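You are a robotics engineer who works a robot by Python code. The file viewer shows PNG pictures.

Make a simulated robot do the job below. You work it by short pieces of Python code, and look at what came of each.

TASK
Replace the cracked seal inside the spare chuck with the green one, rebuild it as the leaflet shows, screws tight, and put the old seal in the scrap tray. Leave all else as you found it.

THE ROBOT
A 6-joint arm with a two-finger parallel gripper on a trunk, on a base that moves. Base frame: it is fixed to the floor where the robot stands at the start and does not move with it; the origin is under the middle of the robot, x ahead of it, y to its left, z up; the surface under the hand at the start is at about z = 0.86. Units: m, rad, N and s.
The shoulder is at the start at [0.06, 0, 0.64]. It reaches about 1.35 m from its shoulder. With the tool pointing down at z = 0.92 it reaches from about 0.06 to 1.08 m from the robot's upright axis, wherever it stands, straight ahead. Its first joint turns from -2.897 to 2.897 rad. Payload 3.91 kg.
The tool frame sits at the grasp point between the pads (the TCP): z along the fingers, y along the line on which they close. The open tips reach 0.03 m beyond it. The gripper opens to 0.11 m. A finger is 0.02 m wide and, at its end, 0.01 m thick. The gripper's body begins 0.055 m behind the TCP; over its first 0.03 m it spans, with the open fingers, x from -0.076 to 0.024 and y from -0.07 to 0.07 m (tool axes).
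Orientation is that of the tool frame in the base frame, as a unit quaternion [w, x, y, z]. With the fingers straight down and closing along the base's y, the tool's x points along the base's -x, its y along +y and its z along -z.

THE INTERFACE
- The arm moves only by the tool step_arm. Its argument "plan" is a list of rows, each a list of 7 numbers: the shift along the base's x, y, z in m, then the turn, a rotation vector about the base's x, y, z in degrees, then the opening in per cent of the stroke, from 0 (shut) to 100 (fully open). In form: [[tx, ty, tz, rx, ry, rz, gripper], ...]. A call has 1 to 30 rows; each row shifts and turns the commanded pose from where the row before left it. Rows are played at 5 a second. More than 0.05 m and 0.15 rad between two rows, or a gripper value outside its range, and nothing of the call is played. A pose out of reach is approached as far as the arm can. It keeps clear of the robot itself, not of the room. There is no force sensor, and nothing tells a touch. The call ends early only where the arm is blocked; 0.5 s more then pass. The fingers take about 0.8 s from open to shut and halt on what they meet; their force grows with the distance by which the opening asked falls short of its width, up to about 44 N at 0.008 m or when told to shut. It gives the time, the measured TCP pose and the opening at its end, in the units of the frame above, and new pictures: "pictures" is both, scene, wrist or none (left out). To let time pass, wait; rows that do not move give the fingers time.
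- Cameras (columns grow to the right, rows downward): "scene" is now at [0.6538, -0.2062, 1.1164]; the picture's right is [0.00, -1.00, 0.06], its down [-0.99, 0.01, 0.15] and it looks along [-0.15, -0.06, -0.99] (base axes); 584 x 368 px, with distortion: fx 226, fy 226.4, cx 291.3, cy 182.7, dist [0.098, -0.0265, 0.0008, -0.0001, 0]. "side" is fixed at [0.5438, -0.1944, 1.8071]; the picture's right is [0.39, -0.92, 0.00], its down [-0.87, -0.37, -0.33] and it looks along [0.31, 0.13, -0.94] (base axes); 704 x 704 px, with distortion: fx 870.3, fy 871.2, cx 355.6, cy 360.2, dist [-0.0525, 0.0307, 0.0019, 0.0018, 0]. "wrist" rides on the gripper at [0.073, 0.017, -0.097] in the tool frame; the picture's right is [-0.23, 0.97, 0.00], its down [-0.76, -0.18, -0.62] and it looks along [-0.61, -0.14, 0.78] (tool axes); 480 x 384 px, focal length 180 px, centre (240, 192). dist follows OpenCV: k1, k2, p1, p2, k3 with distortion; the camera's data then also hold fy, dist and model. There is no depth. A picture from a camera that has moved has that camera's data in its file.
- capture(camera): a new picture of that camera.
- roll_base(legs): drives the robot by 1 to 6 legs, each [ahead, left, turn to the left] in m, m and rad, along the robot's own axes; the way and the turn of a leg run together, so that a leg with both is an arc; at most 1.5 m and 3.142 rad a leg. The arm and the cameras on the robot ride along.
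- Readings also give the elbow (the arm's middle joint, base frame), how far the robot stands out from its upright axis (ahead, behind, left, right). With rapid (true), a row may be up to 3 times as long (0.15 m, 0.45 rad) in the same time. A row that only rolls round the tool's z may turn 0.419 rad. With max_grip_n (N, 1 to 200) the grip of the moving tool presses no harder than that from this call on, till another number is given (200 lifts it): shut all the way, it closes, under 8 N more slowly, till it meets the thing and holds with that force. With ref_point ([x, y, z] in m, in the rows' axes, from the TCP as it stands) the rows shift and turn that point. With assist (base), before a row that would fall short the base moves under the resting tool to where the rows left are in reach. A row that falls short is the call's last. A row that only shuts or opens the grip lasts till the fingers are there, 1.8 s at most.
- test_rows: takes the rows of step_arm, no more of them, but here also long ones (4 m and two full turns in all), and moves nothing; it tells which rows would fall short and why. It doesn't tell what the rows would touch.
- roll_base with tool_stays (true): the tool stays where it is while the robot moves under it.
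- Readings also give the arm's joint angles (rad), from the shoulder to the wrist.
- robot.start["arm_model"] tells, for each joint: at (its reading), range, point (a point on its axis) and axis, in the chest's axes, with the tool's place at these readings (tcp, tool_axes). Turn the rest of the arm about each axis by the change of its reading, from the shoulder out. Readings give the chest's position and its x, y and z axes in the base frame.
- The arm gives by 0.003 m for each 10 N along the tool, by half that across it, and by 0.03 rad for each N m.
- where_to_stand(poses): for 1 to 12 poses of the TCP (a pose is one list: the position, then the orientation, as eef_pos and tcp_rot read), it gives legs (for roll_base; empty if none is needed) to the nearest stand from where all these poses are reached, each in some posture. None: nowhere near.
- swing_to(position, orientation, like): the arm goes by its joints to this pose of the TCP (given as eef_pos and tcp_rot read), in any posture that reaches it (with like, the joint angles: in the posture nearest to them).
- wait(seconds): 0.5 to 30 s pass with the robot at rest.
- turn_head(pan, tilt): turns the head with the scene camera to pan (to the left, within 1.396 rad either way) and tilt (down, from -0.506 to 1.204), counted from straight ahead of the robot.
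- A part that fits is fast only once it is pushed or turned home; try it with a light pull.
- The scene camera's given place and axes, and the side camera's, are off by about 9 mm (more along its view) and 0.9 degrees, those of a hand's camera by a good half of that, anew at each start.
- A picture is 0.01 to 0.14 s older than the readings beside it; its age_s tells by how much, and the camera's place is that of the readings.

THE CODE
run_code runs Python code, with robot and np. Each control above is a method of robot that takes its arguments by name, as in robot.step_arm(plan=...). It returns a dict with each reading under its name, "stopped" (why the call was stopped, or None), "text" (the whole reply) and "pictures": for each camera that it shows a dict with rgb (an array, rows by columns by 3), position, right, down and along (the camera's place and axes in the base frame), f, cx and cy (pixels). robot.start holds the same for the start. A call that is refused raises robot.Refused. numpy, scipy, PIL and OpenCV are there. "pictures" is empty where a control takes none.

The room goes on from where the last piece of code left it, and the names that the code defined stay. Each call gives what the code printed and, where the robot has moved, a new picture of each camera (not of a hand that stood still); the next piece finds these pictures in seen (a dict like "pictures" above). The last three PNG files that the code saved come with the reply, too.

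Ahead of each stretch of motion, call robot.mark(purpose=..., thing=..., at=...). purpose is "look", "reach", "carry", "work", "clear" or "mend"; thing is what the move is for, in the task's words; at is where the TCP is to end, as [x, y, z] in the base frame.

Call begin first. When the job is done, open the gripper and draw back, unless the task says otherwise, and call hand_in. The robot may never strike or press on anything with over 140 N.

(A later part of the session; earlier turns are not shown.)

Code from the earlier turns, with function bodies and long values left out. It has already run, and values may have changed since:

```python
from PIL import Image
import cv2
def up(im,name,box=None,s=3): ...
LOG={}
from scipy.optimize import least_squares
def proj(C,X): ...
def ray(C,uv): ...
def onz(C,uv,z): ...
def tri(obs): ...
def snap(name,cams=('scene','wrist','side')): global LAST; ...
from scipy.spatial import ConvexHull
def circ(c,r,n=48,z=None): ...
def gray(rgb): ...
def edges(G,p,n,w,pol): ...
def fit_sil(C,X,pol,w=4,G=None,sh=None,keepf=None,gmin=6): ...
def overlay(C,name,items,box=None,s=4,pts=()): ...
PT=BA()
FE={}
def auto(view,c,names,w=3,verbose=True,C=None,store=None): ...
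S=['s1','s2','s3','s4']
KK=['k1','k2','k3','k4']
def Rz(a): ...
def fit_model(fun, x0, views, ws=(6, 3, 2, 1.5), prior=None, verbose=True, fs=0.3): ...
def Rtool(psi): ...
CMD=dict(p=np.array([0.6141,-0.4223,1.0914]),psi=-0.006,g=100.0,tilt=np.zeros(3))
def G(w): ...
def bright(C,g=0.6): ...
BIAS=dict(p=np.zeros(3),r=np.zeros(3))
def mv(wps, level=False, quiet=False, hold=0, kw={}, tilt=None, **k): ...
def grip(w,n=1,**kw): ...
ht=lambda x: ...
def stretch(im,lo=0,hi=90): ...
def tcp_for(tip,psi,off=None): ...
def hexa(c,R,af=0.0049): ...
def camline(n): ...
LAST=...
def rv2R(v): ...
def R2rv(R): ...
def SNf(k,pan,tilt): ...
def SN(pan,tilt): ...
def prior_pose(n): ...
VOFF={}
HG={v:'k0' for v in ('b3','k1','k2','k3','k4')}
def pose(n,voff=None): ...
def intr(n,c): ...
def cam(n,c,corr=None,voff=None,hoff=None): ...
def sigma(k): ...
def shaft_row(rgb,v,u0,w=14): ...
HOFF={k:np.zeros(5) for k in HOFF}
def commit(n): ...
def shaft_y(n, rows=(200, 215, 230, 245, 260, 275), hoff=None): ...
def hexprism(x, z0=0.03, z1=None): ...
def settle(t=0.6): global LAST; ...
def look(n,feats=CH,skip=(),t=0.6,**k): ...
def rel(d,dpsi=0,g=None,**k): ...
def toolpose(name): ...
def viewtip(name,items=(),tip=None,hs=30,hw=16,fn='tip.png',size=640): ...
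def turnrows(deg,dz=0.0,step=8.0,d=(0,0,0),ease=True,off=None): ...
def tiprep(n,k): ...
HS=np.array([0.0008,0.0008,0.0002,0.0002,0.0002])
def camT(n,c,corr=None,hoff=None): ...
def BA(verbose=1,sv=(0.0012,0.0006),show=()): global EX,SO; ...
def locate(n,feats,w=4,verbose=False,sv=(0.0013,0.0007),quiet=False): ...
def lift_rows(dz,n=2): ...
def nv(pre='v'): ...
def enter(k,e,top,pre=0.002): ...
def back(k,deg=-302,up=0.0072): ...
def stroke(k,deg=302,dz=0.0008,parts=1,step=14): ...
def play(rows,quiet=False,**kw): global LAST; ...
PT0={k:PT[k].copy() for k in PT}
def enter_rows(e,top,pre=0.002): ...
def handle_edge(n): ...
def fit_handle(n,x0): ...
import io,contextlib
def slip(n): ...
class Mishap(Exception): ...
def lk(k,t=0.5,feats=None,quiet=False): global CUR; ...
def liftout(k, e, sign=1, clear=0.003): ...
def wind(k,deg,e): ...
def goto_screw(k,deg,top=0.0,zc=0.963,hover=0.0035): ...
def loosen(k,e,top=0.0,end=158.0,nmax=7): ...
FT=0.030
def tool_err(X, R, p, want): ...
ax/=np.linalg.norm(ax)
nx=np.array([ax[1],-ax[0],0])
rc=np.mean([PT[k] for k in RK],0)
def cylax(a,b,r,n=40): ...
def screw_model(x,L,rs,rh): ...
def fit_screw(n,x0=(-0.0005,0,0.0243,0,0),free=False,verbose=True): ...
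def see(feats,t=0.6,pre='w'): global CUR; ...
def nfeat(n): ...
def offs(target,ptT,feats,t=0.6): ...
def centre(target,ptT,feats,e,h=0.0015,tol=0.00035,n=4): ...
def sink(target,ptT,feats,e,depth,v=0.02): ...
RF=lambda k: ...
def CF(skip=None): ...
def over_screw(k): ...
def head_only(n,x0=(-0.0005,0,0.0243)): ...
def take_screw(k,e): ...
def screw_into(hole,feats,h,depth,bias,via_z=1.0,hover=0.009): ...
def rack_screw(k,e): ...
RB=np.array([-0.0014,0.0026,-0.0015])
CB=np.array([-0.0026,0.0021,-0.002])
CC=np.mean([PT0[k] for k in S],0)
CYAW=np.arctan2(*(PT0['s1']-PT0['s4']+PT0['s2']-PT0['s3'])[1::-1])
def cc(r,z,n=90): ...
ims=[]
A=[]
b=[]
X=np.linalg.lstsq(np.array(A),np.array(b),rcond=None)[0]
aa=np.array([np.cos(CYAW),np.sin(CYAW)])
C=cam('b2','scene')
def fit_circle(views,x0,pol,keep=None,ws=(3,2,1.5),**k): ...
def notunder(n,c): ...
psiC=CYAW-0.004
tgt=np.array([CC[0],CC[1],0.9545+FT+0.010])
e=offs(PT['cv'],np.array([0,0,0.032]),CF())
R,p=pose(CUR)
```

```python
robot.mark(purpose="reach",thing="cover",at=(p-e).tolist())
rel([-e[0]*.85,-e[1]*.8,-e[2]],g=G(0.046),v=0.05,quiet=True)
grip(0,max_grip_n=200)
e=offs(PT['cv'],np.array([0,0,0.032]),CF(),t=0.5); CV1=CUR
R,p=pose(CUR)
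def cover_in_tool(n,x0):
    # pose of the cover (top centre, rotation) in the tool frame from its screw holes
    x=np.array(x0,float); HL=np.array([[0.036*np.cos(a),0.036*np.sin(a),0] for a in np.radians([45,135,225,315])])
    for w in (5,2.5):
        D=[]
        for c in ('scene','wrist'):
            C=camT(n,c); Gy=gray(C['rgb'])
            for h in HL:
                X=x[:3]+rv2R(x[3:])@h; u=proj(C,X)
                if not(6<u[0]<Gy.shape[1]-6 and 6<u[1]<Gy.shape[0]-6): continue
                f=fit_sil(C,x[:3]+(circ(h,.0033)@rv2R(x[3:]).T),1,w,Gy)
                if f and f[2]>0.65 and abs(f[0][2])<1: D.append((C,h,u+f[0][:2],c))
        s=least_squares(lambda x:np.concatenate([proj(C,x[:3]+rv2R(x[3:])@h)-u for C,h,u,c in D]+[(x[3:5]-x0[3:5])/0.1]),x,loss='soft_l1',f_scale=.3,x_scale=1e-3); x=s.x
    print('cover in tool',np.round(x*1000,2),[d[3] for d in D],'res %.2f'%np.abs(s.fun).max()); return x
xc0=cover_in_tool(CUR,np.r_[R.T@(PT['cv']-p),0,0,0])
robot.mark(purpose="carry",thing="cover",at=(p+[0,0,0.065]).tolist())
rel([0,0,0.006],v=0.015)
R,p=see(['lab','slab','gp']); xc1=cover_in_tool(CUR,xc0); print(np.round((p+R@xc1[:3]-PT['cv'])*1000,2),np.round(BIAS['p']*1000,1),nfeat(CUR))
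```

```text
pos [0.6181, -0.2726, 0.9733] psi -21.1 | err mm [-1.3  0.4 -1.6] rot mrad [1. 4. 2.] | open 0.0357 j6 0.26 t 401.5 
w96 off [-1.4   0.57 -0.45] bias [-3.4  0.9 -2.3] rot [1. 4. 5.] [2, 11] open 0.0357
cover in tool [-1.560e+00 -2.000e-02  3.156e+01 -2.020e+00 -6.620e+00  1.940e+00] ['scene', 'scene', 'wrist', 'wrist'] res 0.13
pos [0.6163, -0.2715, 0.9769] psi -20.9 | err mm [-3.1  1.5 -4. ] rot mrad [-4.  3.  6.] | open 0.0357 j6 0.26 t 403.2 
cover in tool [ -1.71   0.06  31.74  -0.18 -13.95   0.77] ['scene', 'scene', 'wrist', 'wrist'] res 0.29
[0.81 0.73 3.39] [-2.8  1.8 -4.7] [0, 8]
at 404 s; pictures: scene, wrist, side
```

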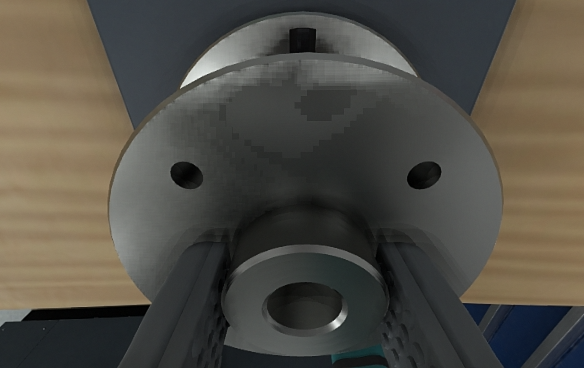

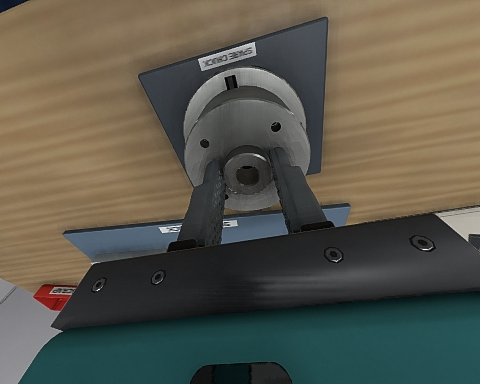

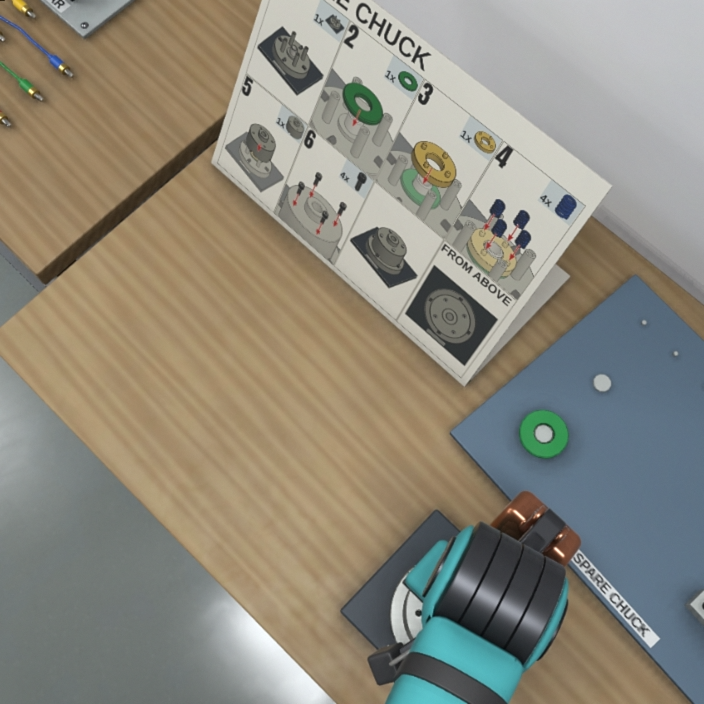

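```python
def MATP(u,v,z): return np.array([*(rc+ax*u+nx*v)[:2],z])
ZM=0.870
COVP=MATP(0.125,0.08,ZM); print(COVP)
robot.mark(purpose="carry",thing="cover to the mat",at=(COVP+[0,0,0.0833]).tolist())
rel([-0.0005,-0.0005,0.050],v=0.04)
p=CMD['p']+BIAS['p']
BIAS['p']=np.array([-0.0015,0.002,-0.005])
mv([([p[0],p[1],1.058],),([COVP[0],COVP[1],1.05],),(COVP+[0,0,0.0833+0.010],)],blend=[0.015,0.05],v=0.18)
R,p=see(['lab','rack','gp','bp','k1','k2','k3','k4']); xc2=cover_in_tool(CUR,xc1); print(np.round((p+R@xc2[:3])*1000,2),np.round(BIAS['p']*1000,1),np.round(BIAS['r']*1000,1),nfeat(CUR))
snap('sd2',('side',)); up(LOG['sd2']['pics']['side']['rgb'],'a.png',(380,545,520,685),8)
```

```text
[ 0.82876349 -0.49729979  0.87      ]
pos [0.6155, -0.2716, 1.0287] psi -21.0 | err mm [-3.4  1.9 -2.2] rot mrad [0. 0. 4.] | open 0.0000 j6 0.26 t 405.6 
pos [0.8271, -0.4983, 0.9683] psi -21.0 | err mm [-3.1  1.   0. ] rot mrad [0. 0. 4.] | open 0.0000 j6 -0.01 t 409.6 
cover in tool [ -1.71   0.06  31.74  -0.18 -13.95   0.77] [] res 0.00
[ 829.33 -498.4   935.5 ] [-2.5  1.5 -1. ] [0.6 0.1 5.7] [4, 7]
at 410 s; pictures: scene, wrist, side, a.png
```

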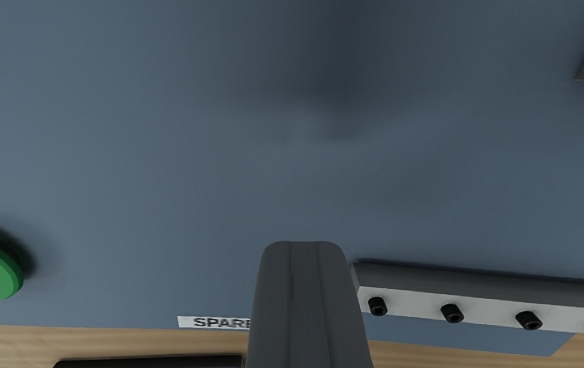

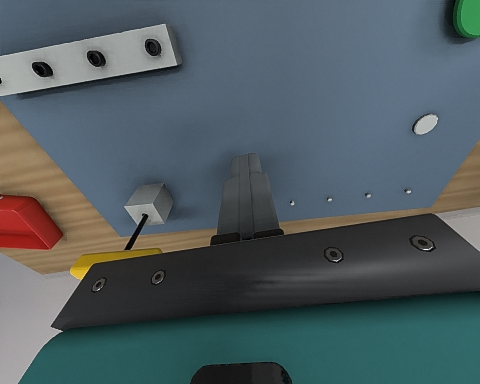

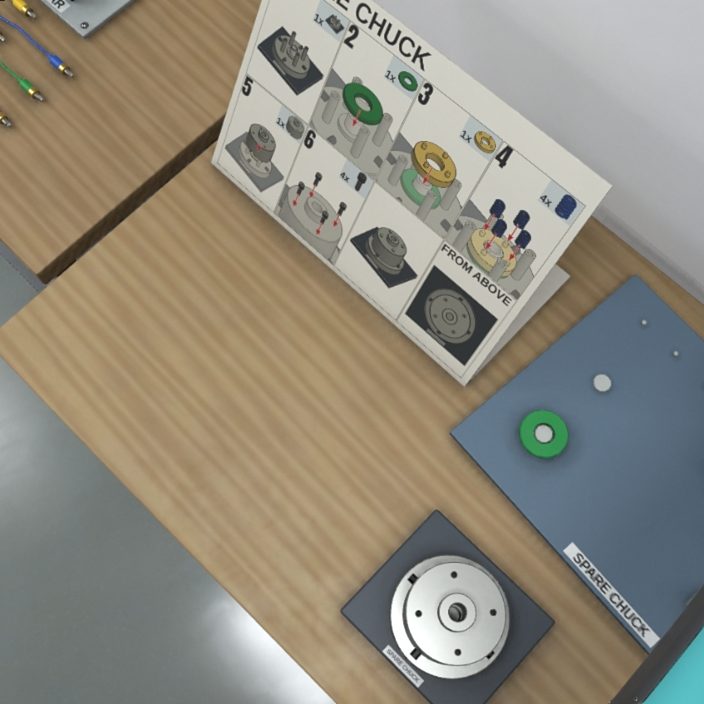

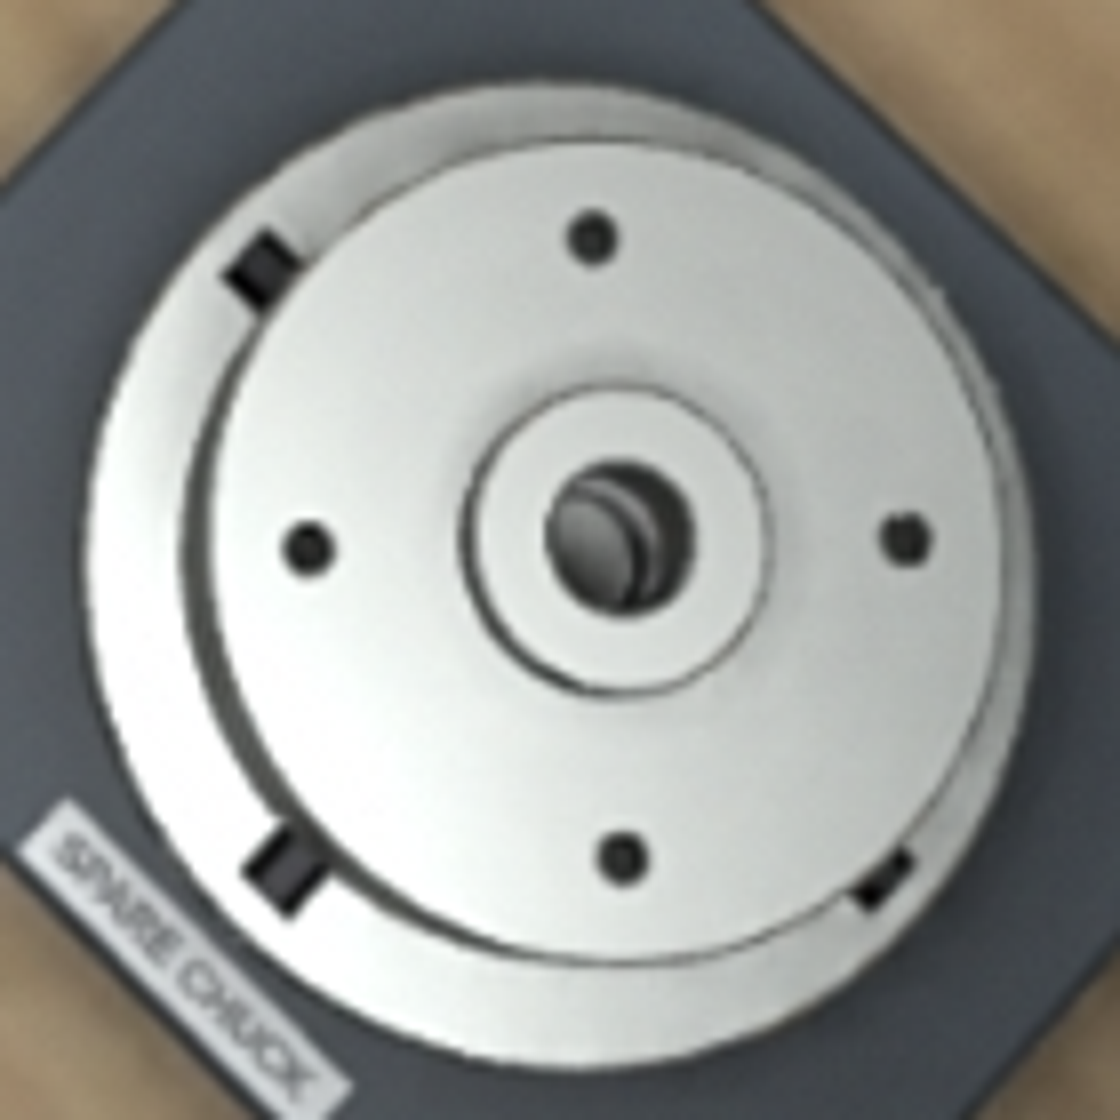

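```python
for n in ('sd1','sd2'):
    o=auto(n,'side',['os1','os2','os3','os4'],store={},verbose=False); print(n,{k:np.round((onz(cam(n,'side'),u,.941)-PT[k])*1000,2)[:2].tolist() for k,u in o.items()})
ims=[]
for n in ('w96','w97'):
    a=cv2.resize(bright(dict(rgb=LOG[n]['pics']['wrist']['rgb']),.7)['rgb'][55:200,170:325],None,fx=5,fy=5,interpolation=cv2.INTER_CUBIC)
    b=cv2.resize(bright(dict(rgb=LOG[n]['pics']['scene']['rgb']),.7)['rgb'][0:120,150:460],None,fx=2.5,fy=2.5,interpolation=cv2.INTER_CUBIC)
    ims.append(np.vstack([a,b]))
Image.fromarray(np.hstack(ims)).save('a.png')
print(LOG['w96']['pos'],LOG['w97']['pos'],pose('w96')[1],pose('w97')[1])
```

```text
sd1 {'os1': [0.45, -0.3], 'os2': [0.05, -0.04], 'os3': [0.23, 0.27], 'os4': [0.63, 0.02]}
sd2 {'os1': [0.4, 0.28], 'os2': [0.51, 0.26], 'os3': [0.51, 0.05], 'os4': [0.42, 0.1]}
[ 0.6181 -0.2726  0.9733] [ 0.6163 -0.2715  0.9771] [ 0.61608198 -0.27209592  0.97255046] [ 0.61660564 -0.27127509  0.97612476]
at 410 s; pictures: a.png
```

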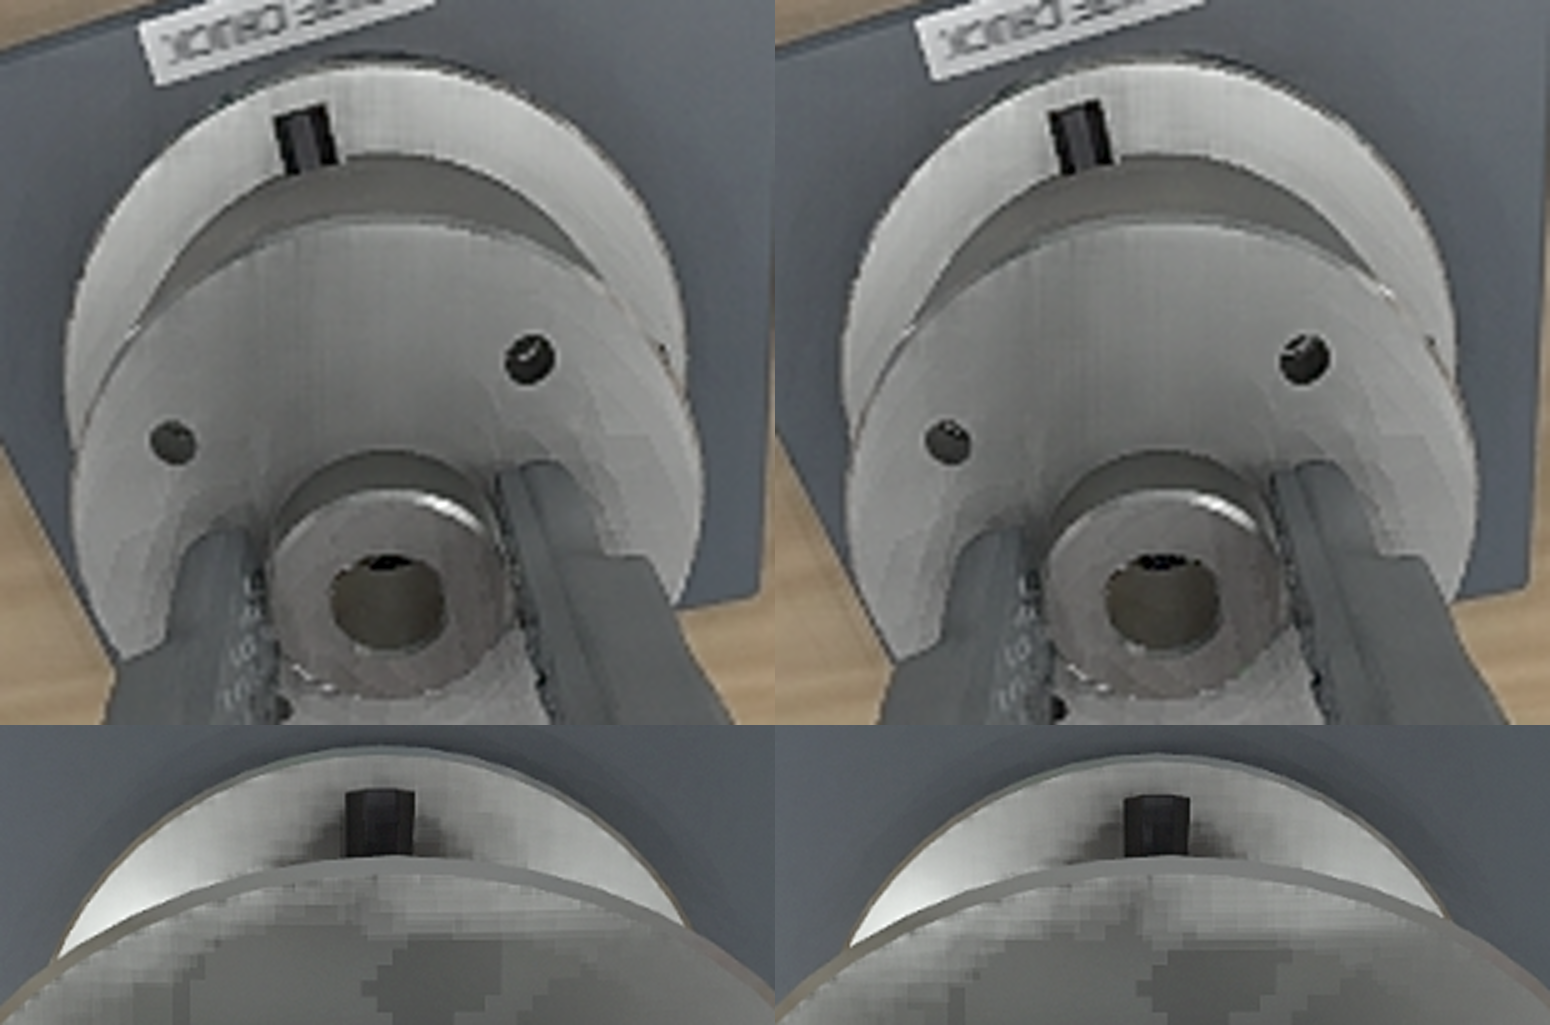

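```python
BIAS['p']=np.array([-0.0028,0.0012,-0.002]); p=pose(CUR)[1]
tgt=np.array([CC[0],CC[1],0.9545+FT+0.006])
robot.mark(purpose="mend",thing="cover",at=tgt.tolist())
mv([([0.72,-0.38,1.012],None,G(0.052)),(tgt+[0,0,0.018],None,G(0.052)),(tgt,)],blend=[0.05,0.016],quiet=True)
e=offs(PT['cv'],np.array([0,0,0.0308]),['lab','slab','gp'])
R,p=pose(CUR); xc0=cover_in_tool(CUR,np.r_[R.T@(PT['cv']-p),0,0,0]); print(np.round((p+R@xc0[:3]-PT['cv'])*1000,2))
up(bright(dict(rgb=LOG[CUR]['pics']['wrist']['rgb']),.7)['rgb'],'a.png',(180,50,320,200),8)
```

```text
w99 off [-0.18  1.12 20.07] bias [-2.9  2.2 -0.6] rot [3. 1. 5.] [0, 8] open 0.0522
cover in tool [-0.96 -0.59 50.65  0.94 -2.54 -1.93] ['scene', 'scene', 'scene', 'scene', 'wrist', 'wrist', 'wrist', 'wrist'] res 0.20
[0.48 0.28 0.22]
at 414 s; pictures: scene, wrist, side, a.png
```

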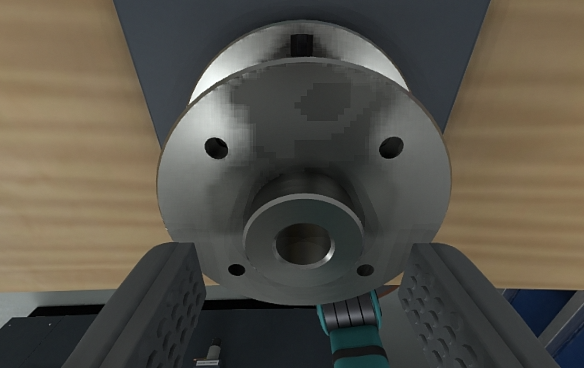

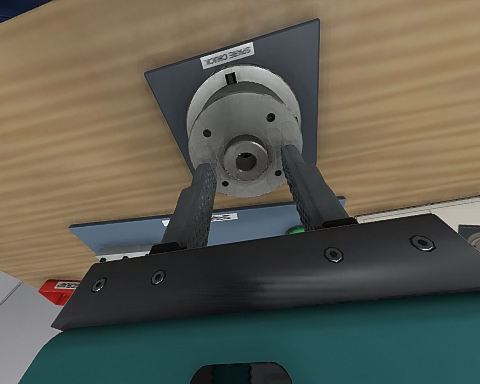

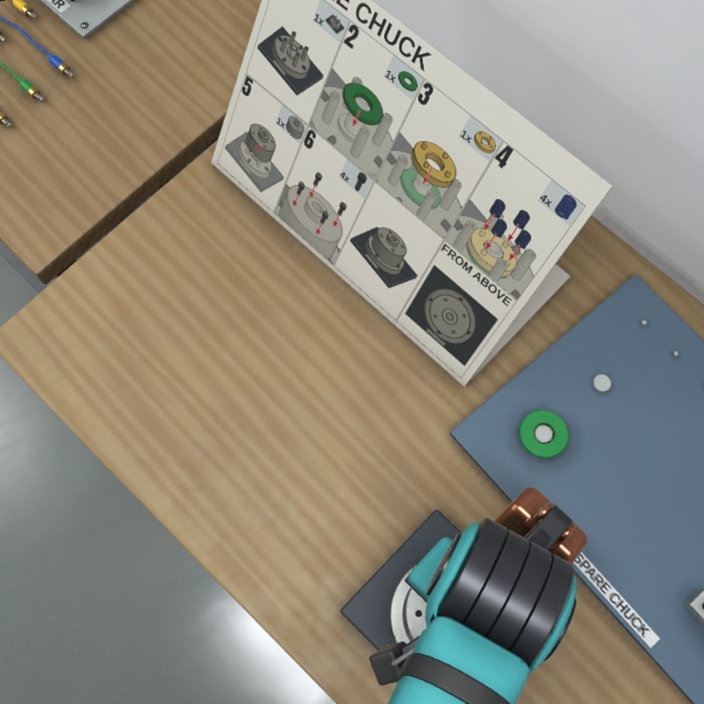

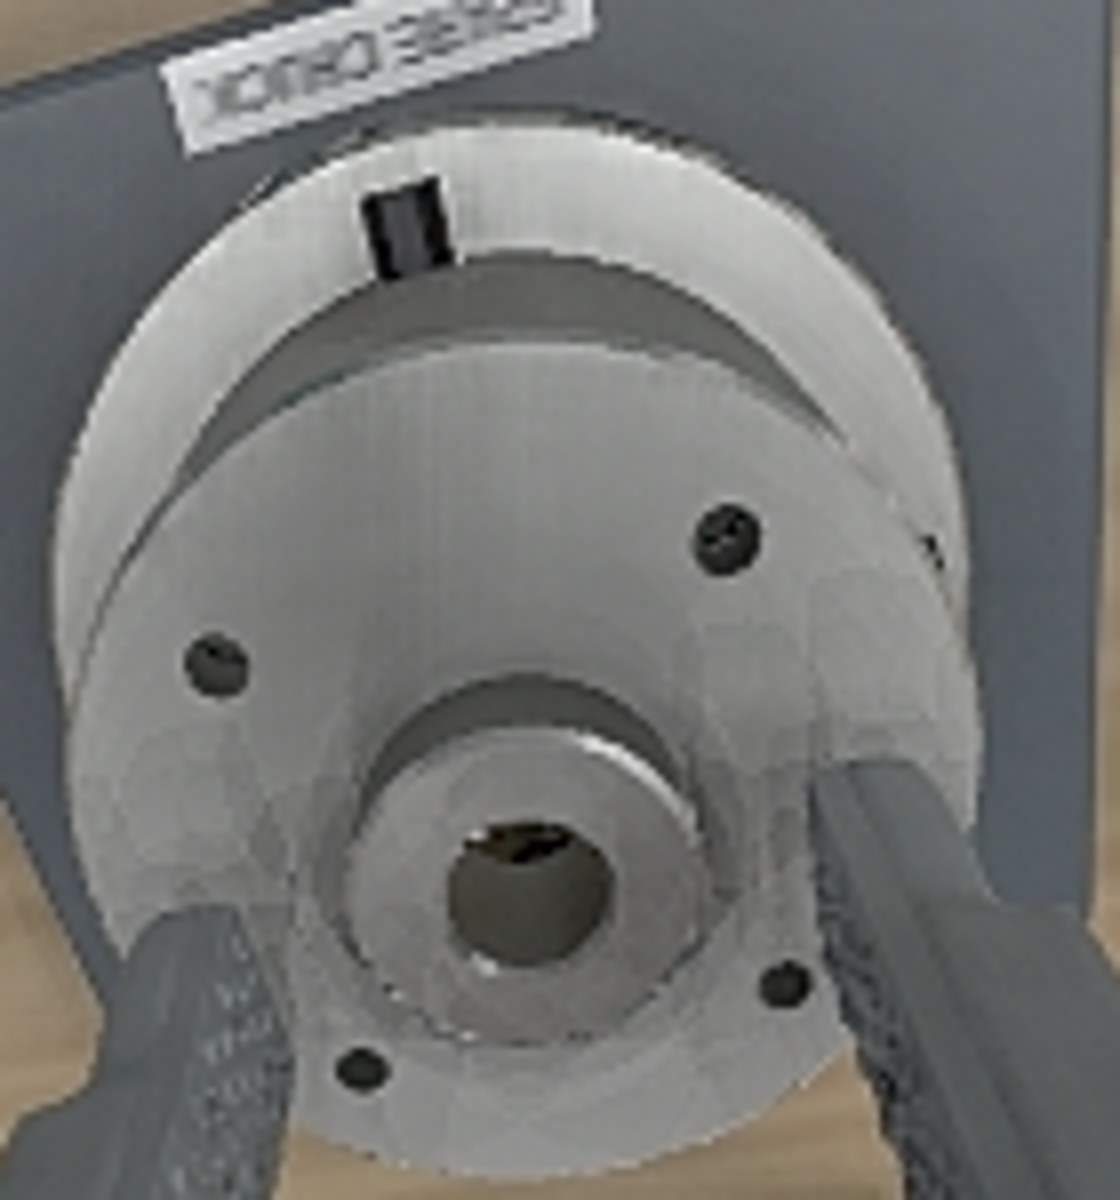

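```python
def rectpts(x,n=40):
    out=[]
    for (a,b),(c,d) in zip([(1,1),(1,-1),(-1,-1),(-1,1)],[(1,-1),(-1,-1),(-1,1),(1,1)]):
        t=np.linspace(0,1,n)[:,None]; out.append((np.array([a,b])*(1-t)+np.array([c,d])*t)*np.array(x[4:6])/2)
    Q=np.vstack(out); return np.c_[Q,np.zeros(len(Q))]@Rz(x[3]).T+x[:3]
def wood(rgb): a=rgb.astype(float); return a[...,0]-a[...,2]
vs=[]
for n,c in [('a3','scene'),('a1','scene'),('p1','scene'),('w77','scene'),('w95','wrist'),('w95','scene'),('start','scene'),('h3','scene'),('w77','wrist'),('a5','scene'),('h4','scene')]:
    C=cam(n,c); vs.append((C,wood(C['rgb']),1,notunder(n,c)))
xp=fit_model(lambda x:[rectpts(x)],[0.6182,-0.2738,0.871,CYAW,0.149,0.168],vs,ws=(4,2,1.5)); print(np.degrees(xp[3]))
def edge_set(X,T): return dict(X=np.array(X),T=np.array(T))
def rect_edges(x,n=24):
    X=[];T=[]
    for (a,b),(c,d) in zip([(1,1),(1,-1),(-1,-1),(-1,1)],[(1,-1),(-1,-1),(-1,1),(1,1)]):
        A=np.r_[np.array([a,b])*np.array(x[4:6])/2,0]@Rz(x[3]).T+x[:3]; B=np.r_[np.array([c,d])*np.array(x[4:6])/2,0]@Rz(x[3]).T+x[:3]
        for t in np.linspace(.05,.95,n): X.append(A+(B-A)*t); u=(B-A)/np.linalg.norm(B-A); T.append([-u[1],u[0],0])
    return edge_set(X,T)
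def circ_edges(c,r,n=90):
    X=circ(c,r,n); return edge_set(X,(X-np.array(c))/r)
# T holds the outward direction in the plane
EDG={'plate':dict(**rect_edges(xp),ch=wood,pol=1,sg=0.5,inside=True),'flange':dict(**circ_edges([CC[0],CC[1],0.8890],0.0606),ch=gray,pol=-1,sg=0.8,inside=False)}
def edge_meas(n,c,name,w,occ=None):
    E=EDG[name]; C=cam(n,c); X,N=E['X'],E['T']; m=((X-C['t'])@C['R'][:,2]>0.03)
    if E['inside']: m&=np.sum((X-C['t'])*N,1)>0.003
    X,N=X[m],N[m]
    if len(X)==0: return None
    p=proj(C,X); tg=proj(C,X+np.cross([0,0,1],N)*1e-4)-p; nn=np.c_[tg[:,1],-tg[:,0]]; nn/=np.linalg.norm(nn,axis=1,keepdims=True)
    nn*=np.sign(np.sum(nn*(proj(C,X+N*1e-4)-p),1))[:,None]
    H,W=C['rgb'].shape[:2]; Y=(X-C['t'])@C['R']; m=(p[:,0]>6)&(p[:,0]<W-6)&(p[:,1]>6)&(p[:,1]<H-6)&(np.hypot(Y[:,0],Y[:,1])/Y[:,2]<1.6)
    if occ is not None:
        for O in occ:
            Hh=ConvexHull(proj(C,O)); m&=(p@Hh.equations[:,:2].T+Hh.equations[:,2]).max(1)>3
    X,p,nn=X[m],p[m],nn[m]
    if len(X)<4: return None
    off,g=edges(E['ch'](C['rgb']),p,nn,w,E['pol']); m=g>7
    if m.sum()<4: return None
    return X[m],(p+nn*off[:,None])[m],nn[m],E['sg']
def locate(n,feats,w=4,verbose=False,sv=(0.0013,0.0007),quiet=False,occ=None):
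    HOFF[n]=np.zeros(5); VOFF[n]=np.zeros(6); HG.pop(n,None)
    fd=feats if isinstance(feats,dict) else {'scene':feats,'wrist':feats}
    for ww in (w,2.5):
        st={}; ED=[]
        for c in fd:
            auto(n,c,[f for f in fd[c] if f not in EDG],w=ww,verbose=verbose and ww<3,store=st)
            for f in fd[c]:
                if f in EDG:
                    m=edge_meas(n,c,f,ww,occ(n) if callable(occ) else occ)
                    if m: ED.append((c,f,*m))
        D={c:[(k,st[k][(n,c)]) for k in st if (n,c) in st[k]] for c in fd}
        D={c:(np.array([PT[k] for k,u in L]),np.array([u for k,u in L]),np.array([sigma(k) for k,u in L]),[k for k,u in L]) for c,L in D.items() if L}
        def f(x):
            res=[x[:6]/np.array([sv[0]]*3+[sv[1]]*3),x[6:]/(HS*.6)]; Cc={c:cam(n,c,None,{n:x[:6]},{n:x[6:]}) for c in fd}
            for c,(X,U,sg,_) in D.items():
                e=((proj(Cc[c],X)-U)/sg[:,None]).ravel(); res.append(e/(1+(e/2)**2)**.35)
            for c,_,X,q,nn,sg in ED:
                e=np.sum((proj(Cc[c],X)-q)*nn,1)/sg; res.append(e/(1+(e/1.0)**2)**.4*min(1,np.sqrt(12/len(X))))
            return np.concatenate(res)
        s=least_squares(f,np.r_[VOFF[n],HOFF[n]],x_scale=1e-3); VOFF[n]=s.x[:6]; HOFF[n]=s.x[6:]
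    for c in D:
        for k,e in zip(D[c][3],np.linalg.norm(proj(cam(n,c),D[c][0])-D[c][1],axis=1)/D[c][2]):
            if e>4: st[k].pop((n,c))
    LOG[n]['st']=st; LOG[n]['ed']={(c,f):(len(X),round(float(np.median(np.sum((proj(cam(n,c),X)-q)*nn,1))),2)) for c,f,X,q,nn,sg in ED}
    R,p=pose(n)
    if not quiet: print(n,'tcp',np.round(p,4),nfeat(n),LOG[n]['ed'])
    return R,p
COVER_OCC=[np.vstack([cc(.049,.941),cc(.049,.89)])]
for n in ('w95','w96','w77','p1','a3'):
    p0=pose(n)[1].copy(); keepv=(VOFF[n].copy(),HOFF[n].copy(),LOG[n]['st'])
    R,p=locate(n,['plate','flange','lab','slab'],occ=COVER_OCC); print('  diff',np.round((p-p0)*1000,2)); VOFF[n],HOFF[n],LOG[n]['st']=keepv
```

```text
fit [ 0.6173 -0.2724  0.8695 -0.3651  0.1491  0.1689] med res 0.32 n 1238 [111, 114, 109, 105, 155, 53, 156, 102, 119, 145, 69]
-20.919584824343872
w95 tcp [ 0.6183 -0.2745  0.9941] [0, 8] {('scene', 'plate'): (23, -0.14), ('scene', 'flange'): (29, -0.02), ('wrist', 'plate'): (69, -0.08), ('wrist', 'flange'): (40, 0.54)}
  diff [ 0.26  0.15 -0.48]
w96 tcp [ 0.6165 -0.2717  0.9721] [0, 8] {('scene', 'plate'): (16, -0.04), ('scene', 'flange'): (22, 0.13), ('wrist', 'plate'): (65, -0.1), ('wrist', 'flange'): (40, 0.62)}
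  diff [ 0.45  0.4  -0.42]
w77 tcp [ 0.6511 -0.2567  0.989 ] [0, 7] {('scene', 'plate'): (36, -0.07), ('scene', 'flange'): (44, -0.52), ('wrist', 'plate'): (55, -0.12), ('wrist', 'flange'): (32, 0.19)}
  diff [-0.12  0.09 -0.21]
p1 tcp [ 0.6324 -0.3051  0.9943] [0, 2] {('scene', 'plate'): (49, -0.14), ('scene', 'flange'): (44, 0.37), ('wrist', 'plate'): (49, -0.02), ('wrist', 'flange'): (26, 0.04)}
  diff [ 0.01  0.14 -0.57]
a3 tcp [ 0.6321 -0.3069  1.0589] [6, 4] {('scene', 'plate'): (45, -0.32), ('scene', 'flange'): (40, -0.05), ('wrist', 'plate'): (72, -0.19), ('wrist', 'flange'): (43, 0.07)}
  diff [-0.19  0.27  0.  ]
at 414 s; pictures: none, as the robot has not moved
```

```python
OCC=[None]
def see(feats,t=0.6,pre='w'):
    global CUR
    n=nv(pre); settle(t) if t else None
    snap(n,('scene','wrist')); R,p=locate(n,feats,quiet=True,occ=OCC[0]); CUR=n
    BIAS['p']=p-CMD['p']; BIAS['r']=R2rv(R@Rtool(CMD['psi']).T); return R,p
BF=['plate','flange','lab','slab']
def cover_occ(n):
    R,p=pose(n); return [p+cylax([0,0,.031],[0,0,.083],.05)@R.T]
def cover_state(x0,t=0.5):
    R,p=see(BF,t)
    with contextlib.redirect_stdout(io.StringIO()): x=cover_in_tool(CUR,x0)
    Rc=R@rv2R(x[3:]); top=p+R@x[:3]; bot=top+Rc@[0,0,0.0517]
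    print(CUR,'top',np.round((top-PT['cv'])*1000,1),'bot',np.round((bot-PT['cv'])[:2]*1000,1),'in tool',np.round(x*1000,1),'bias',np.round(BIAS['p']*1000,1),'rot',np.round(BIAS['r']*1000),'open',LAST['opening'])
    return x,top-PT['cv'],bot-PT['cv']
e=p_=None
R,p=pose('w99'); e=p+R@[0,0,0.0308]-(p+R@xc0[:3])
robot.mark(purpose="mend",thing="cover",at=(p-e).tolist())
rel([-e[0]*.8,-e[1]*.7,-e[2]],g=G(0.044),v=0.05,quiet=True)
grip(0,max_grip_n=200,quiet=True)
OCC[0]=cover_occ
xc,top,bot=cover_state([0,0,0.0308,0,0,0]); xg=xc.copy(); b0=BIAS['p'].copy()
robot.mark(purpose="carry",thing="cover",at=(p-e+[0,0,0.06]).tolist())
for dz in (0.006,0.005,0.005):
    c=(top+bot)/2
    rel([-c[0]*.5,-c[1]*.5,dz],v=0.015,quiet=True)
    xc,top,bot=cover_state(xc)
    if abs(xc[2]-xg[2])>0.001 or BIAS['p'][2]<b0[2]-0.005: print('drag'); break
```

```text
w100 top [ 0.7  0.4 -0.7] bot [1.1 0.1] in tool [ -0.7   0.1  30.9   2.9 -12.1  -3.4] bias [-3.2  2.3 -1.4] rot [2. 2. 5.] open 0.0356
w101 top [ 1.4 -0.2  0.8] bot [ 1.5 -0.3] in tool [ -0.7   0.1  30.9   2.9 -13.7  -3.2] bias [-1.9  1.7 -5.8] rot [5. 8. 3.] open 0.0356
w102 top [0.8 0.7 9.6] bot [1.2 0.5] in tool [ -0.7   0.1  30.9   1.9 -10.6  -2.2] bias [-1.9  2.6 -2.1] rot [1. 3. 5.] open 0.0356
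w103 top [ 0.4  0.1 14.5] bot [ 0.6 -0.1] in tool [-0.6  0.2 30.9  2.6 -8.9 -2.8] bias [-1.9  2.3 -2.2] rot [1. 3. 4.] open 0.0356
at 421 s; pictures: scene, wrist, side
```

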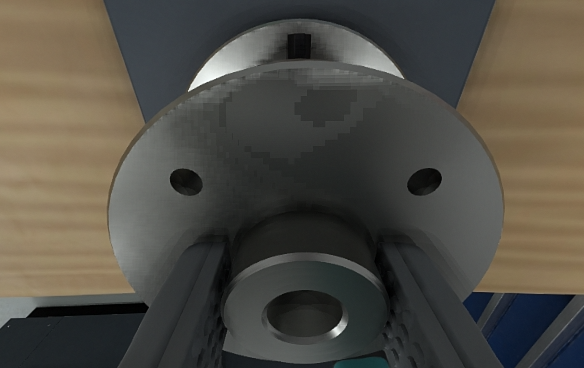

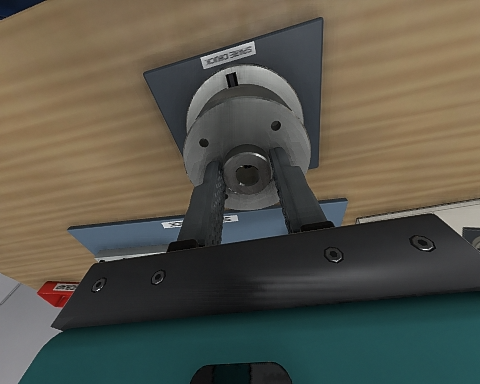

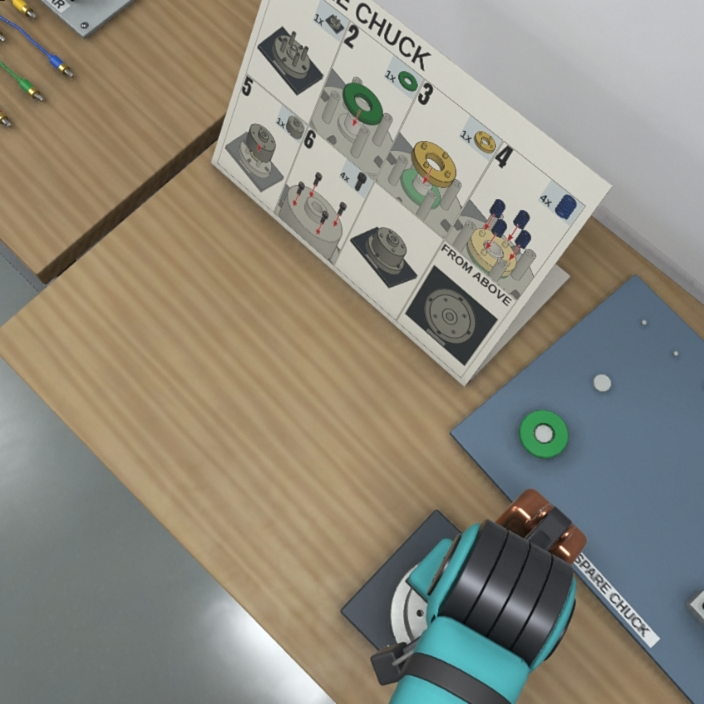

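```python
for dz in (0.012,0.013,0.018):
    c=(top+bot)/2
    rel([-c[0]*.5,-c[1]*.5,dz],v=0.025,quiet=True)
    xc,top,bot=cover_state(xc)
    if abs(xc[2]-xg[2])>0.001 or BIAS['p'][2]<b0[2]-0.004: print('drag'); break
```

```text
w104 top [-0.2  0.1 25.9] bot [ 0.1 -0.2] in tool [-0.6  0.1 30.8  2.7 -8.4 -2.7] bias [-2.2  2.2 -2.8] rot [1. 3. 5.] open 0.0356
w105 top [-0.5 -0.3 39.4] bot [-0.3 -0.5] in tool [-0.6  0.2 30.8  2.9 -8.8 -2.9] bias [-2.5  1.8 -2.3] rot [2. 3. 5.] open 0.0356
w106 top [-0.2  0.4 58.2] bot [0.1 0.1] in tool [ -0.6   0.2  30.9   1.8 -10.   -2.2] bias [-2.4  2.3 -1.5] rot [1. 4. 4.] open 0.0356
at 426 s; pictures: scene, wrist, side
```

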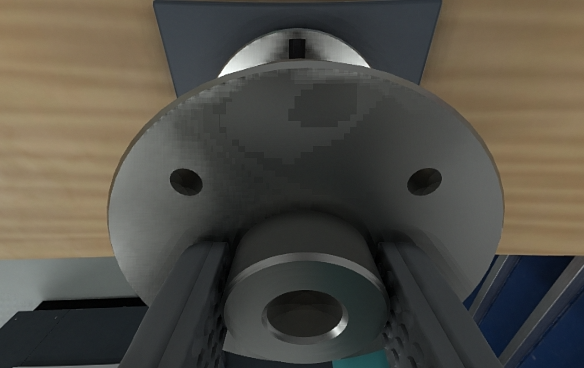

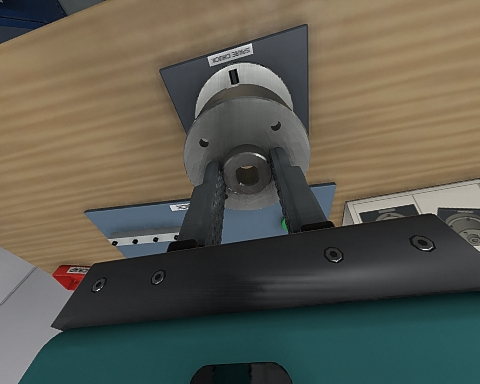

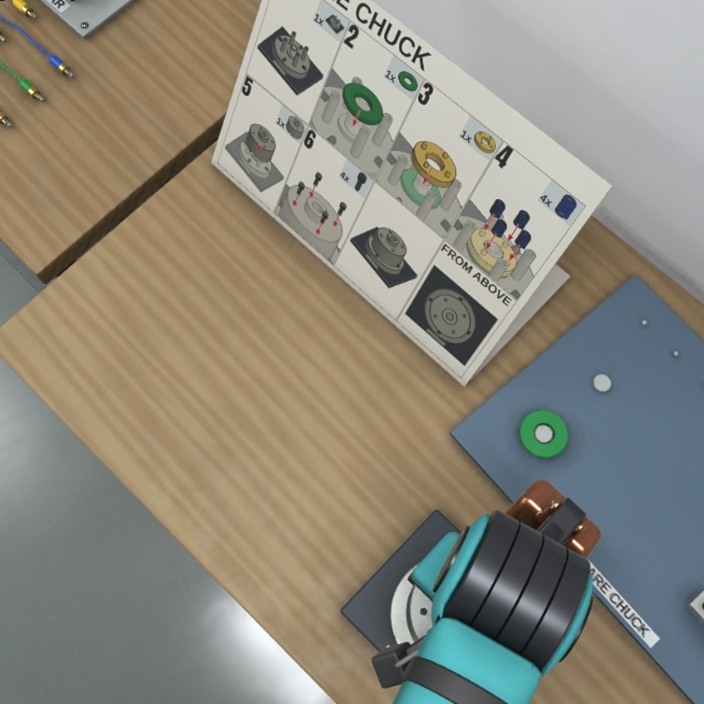

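```python
p=pose(CUR)[1]; BIAS['p']=np.array([-0.0024,0.0018,-0.0018])
robot.mark(purpose="carry",thing="cover to the mat",at=(COVP+[0,0,0.0826]).tolist())
mv([(p+[0,0,0.014],),([COVP[0],COVP[1],1.03],),(COVP+[0,0,0.0826+0.008],)],blend=[0.008,0.05],v=0.16,acc=0.25)
R,p=see(['lab','rack','gp','bp','k1','k2','k3','k4']); xc2=cover_in_tool(CUR,xc); print(np.round((p+R@xc2[:3])*1000,2),np.round(BIAS['p']*1000,1),np.round(BIAS['r']*1000,1),nfeat(CUR))
print([round(PT[k][2],4) for k in ('lA','mA','mC','mD')])
snap('sd3',('side',)); up(LOG['sd3']['pics']['side']['rgb'],'a.png',(380,545,520,685),8)
```

```text
pos [0.8284, -0.5011, 0.962] psi -21.1 | err mm [-2.7 -2.  -0.4] rot mrad [1. 4. 2.] | open 0.0356 j6 -0.01 t 430.1 
cover in tool [-0.51  0.09 30.68  2.29 -6.52 -2.31] ['scene', 'scene', 'wrist', 'wrist', 'wrist'] res 0.58
[ 829.17 -498.01  931.48] [-2.3  1.1 -0.2] [2.5 4.5 4.7] [0, 6]
[np.float64(0.87), np.float64(0.869), np.float64(0.869), np.float64(0.869)]
at 431 s; pictures: scene, wrist, side, a.png
```

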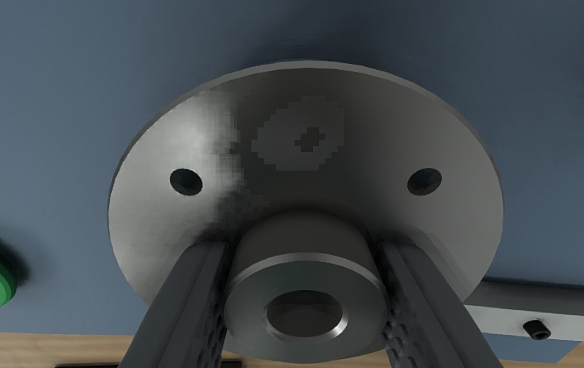

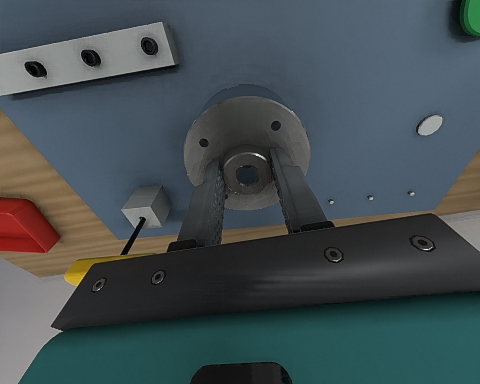

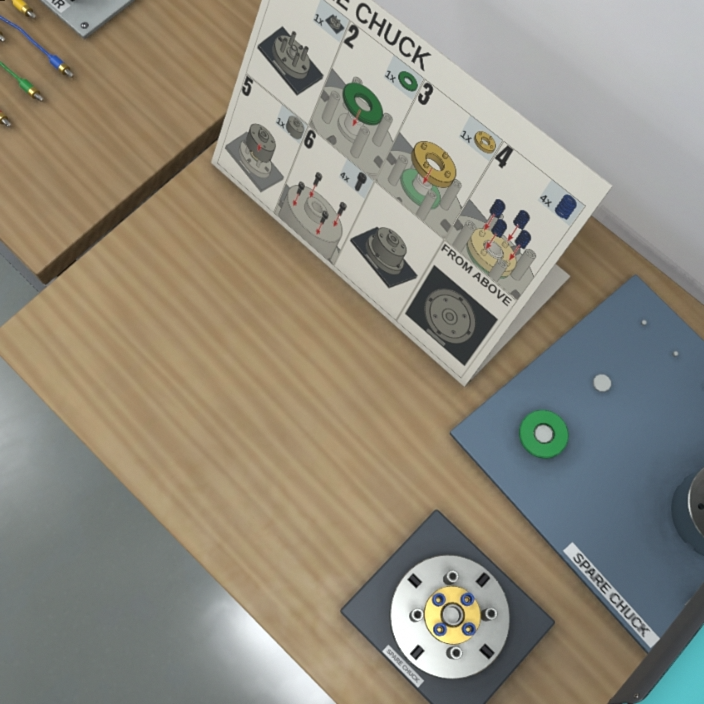

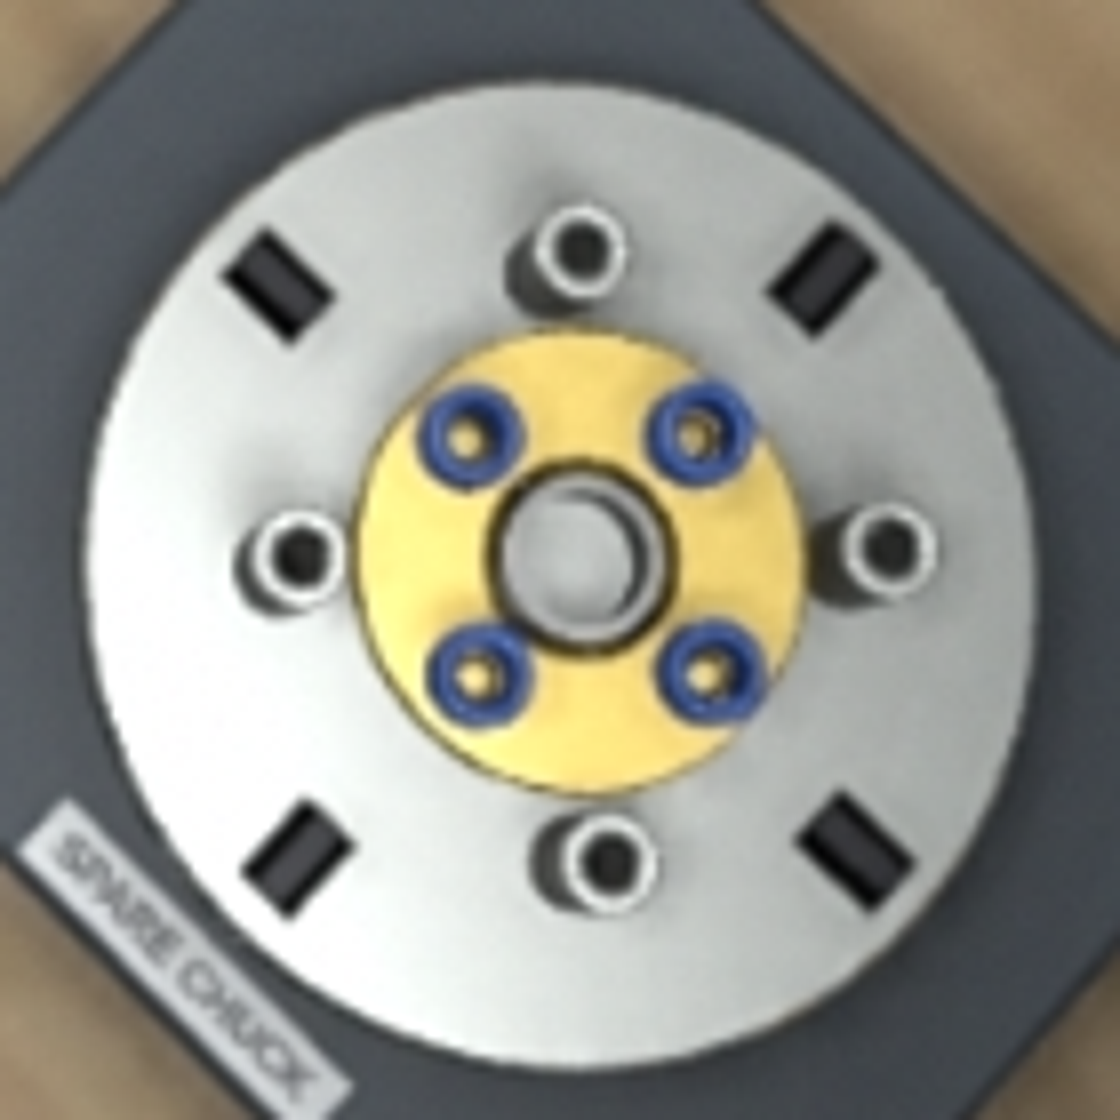

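```python
rel([0,0,-0.0120],v=0.02,quiet=True)
R,p=see(['lab','rack','gp','bp','k1','k2','k3','k4'],t=0.5); xc2=cover_in_tool(CUR,xc); COVT=p+R@xc2[:3]; print(np.round(COVT*1000,2),np.round(BIAS['p']*1000,1),np.round(BIAS['r']*1000,1),nfeat(CUR))
Cs=cam('sd3','side')
for k,uv in dict(L=(470,436),F=(701,433),Rr=(711,674),N=(479,676)).items():
    X=onz(Cs,np.array([380+uv[0]/8,545+uv[1]/8]),0.931); d=X-CC; print(k,X.round(4),round(np.hypot(d[0],d[1])*1000,1),round(np.degrees(np.arctan2(d[1],d[0])),1))
for z in (0.925,0.93,0.935):
    print(z,np.round(np.mean([onz(Cs,np.array([380+u/8,545+v/8]),z) for u,v in [(470,436),(701,433),(711,674),(479,676)]],0)-CC,4)[:2],np.round(np.mean([onz(Cs,np.array([380+u/8,545+v/8]),z) for u,v in [(581,250),(892,548),(610,861),(300,557)]],0)-CC,4)[:2])
```

```text
cover in tool [-0.53  0.04 30.67  0.67 -6.95 -1.23] ['scene', 'scene', 'wrist', 'wrist'] res 0.15
[ 828.83 -497.66  919.37] [-2.7  1.6 -0.3] [0.  2.1 4.1] [0, 6]
L [ 0.624  -0.2533  0.931 ] 20.5 71.1
F [ 0.6355 -0.2791  0.931 ] 19.3 -19.6
Rr [ 0.6096 -0.2904  0.931 ] 19.4 -113.7
N [ 0.5982 -0.2647  0.931 ] 20.7 157.4
0.925 [-0.      0.0002] [ 0.0005 -0.0003]
0.93 [-0.0004  0.0007] [0.     0.0001]
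0.935 [-0.0009  0.0011] [-0.0004  0.0006]
at 432 s; pictures: scene, wrist, side
```

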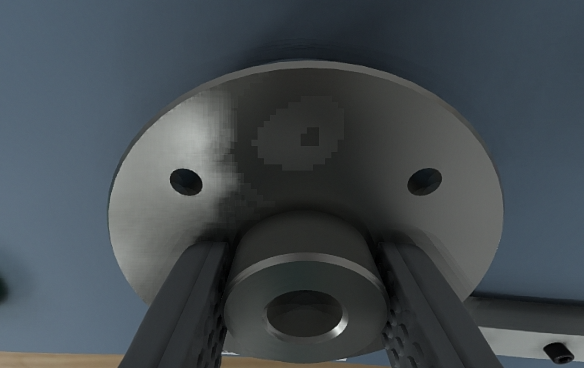

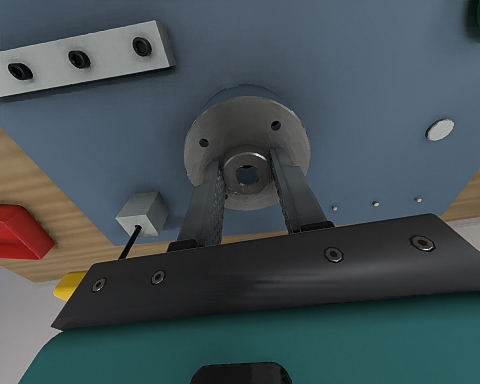

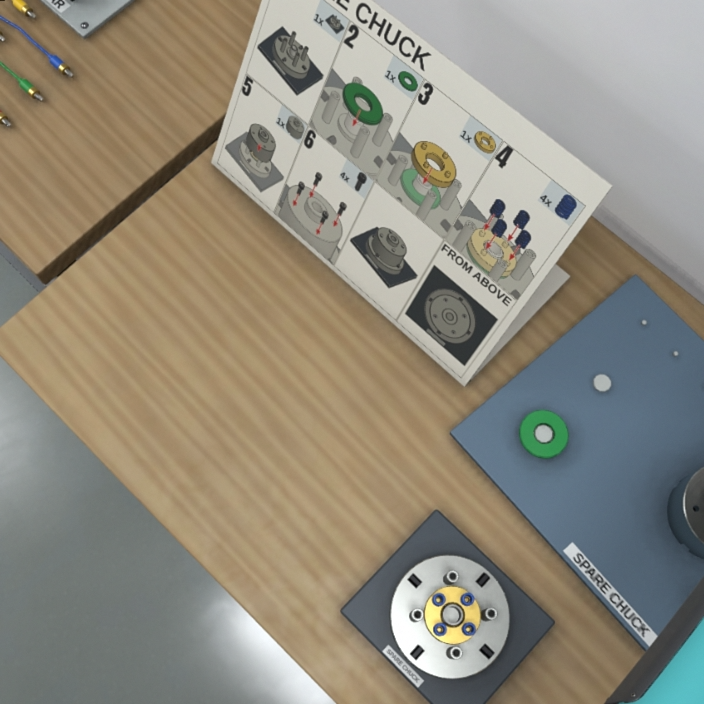

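```python
rel([0,0,-0.002],v=0.01,quiet=True)
R,p=see(['lab','rack','gp','bp','k1','k2','k3','k4'],t=0.5); xc2=cover_in_tool(CUR,xc); COVT=p+R@xc2[:3]; print(np.round(COVT*1000,2),np.round(BIAS['p']*1000,1),np.round(BIAS['r']*1000,1),nfeat(CUR))
if BIAS['p'][2]>0.0003:
    robot.mark(purpose="clear",thing="cover on the mat",at=(p+[0,0,0.04]).tolist())
    grip(0.052,quiet=True); OCC[0]=None
    SPA={'F':0,'L':90,'N':180,'R':-90}
    def spos(k,z): a=CYAW+np.radians(SPA[k]); return np.array([CC[0]+0.02*np.cos(a),CC[1]+0.02*np.sin(a),z])
    tgt=spos('R',0.935+FT+0.012); BIAS['p']=np.array([-0.0026,0.002,-0.0015])
    robot.mark(purpose="reach",thing="first spring",at=tgt.tolist())
    mv([([p[0],p[1],1.0],None,G(0.052)),(tgt+[0,0,0.025],None,G(0.02)),(tgt,)],blend=[0.025,0.022],quiet=True)
    R,p=see(BF); print(CUR,p,np.round(BIAS['p']*1000,1),nfeat(CUR),LOG[CUR]['ed']); IN0=CUR
    up(bright(dict(rgb=LOG[CUR]['pics']['scene']['rgb']),.8)['rgb'],'a.png',(110,50,400,320),4.5)
    up(bright(dict(rgb=LOG[CUR]['pics']['wrist']['rgb']),.8)['rgb'],'b.png',(200,70,320,190),9)
```

```text
cover in tool [-0.54  0.04 30.68  0.54 -8.28 -1.  ] ['scene', 'scene', 'wrist', 'wrist'] res 0.14
[ 828.96 -497.62  919.43] [-2.6  1.7  1.8] [0.1 3.1 3.7] [0, 6]
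w110 [ 0.60944409 -0.29130475  0.97617548] [-3.4  2.  -2.3] [0, 8] {('scene', 'plate'): (51, -0.01), ('scene', 'flange'): (63, -0.98), ('wrist', 'plate'): (84, -0.1), ('wrist', 'flange'): (74, -0.2)}
at 439 s; pictures: scene, wrist, side, a.png, b.png
```

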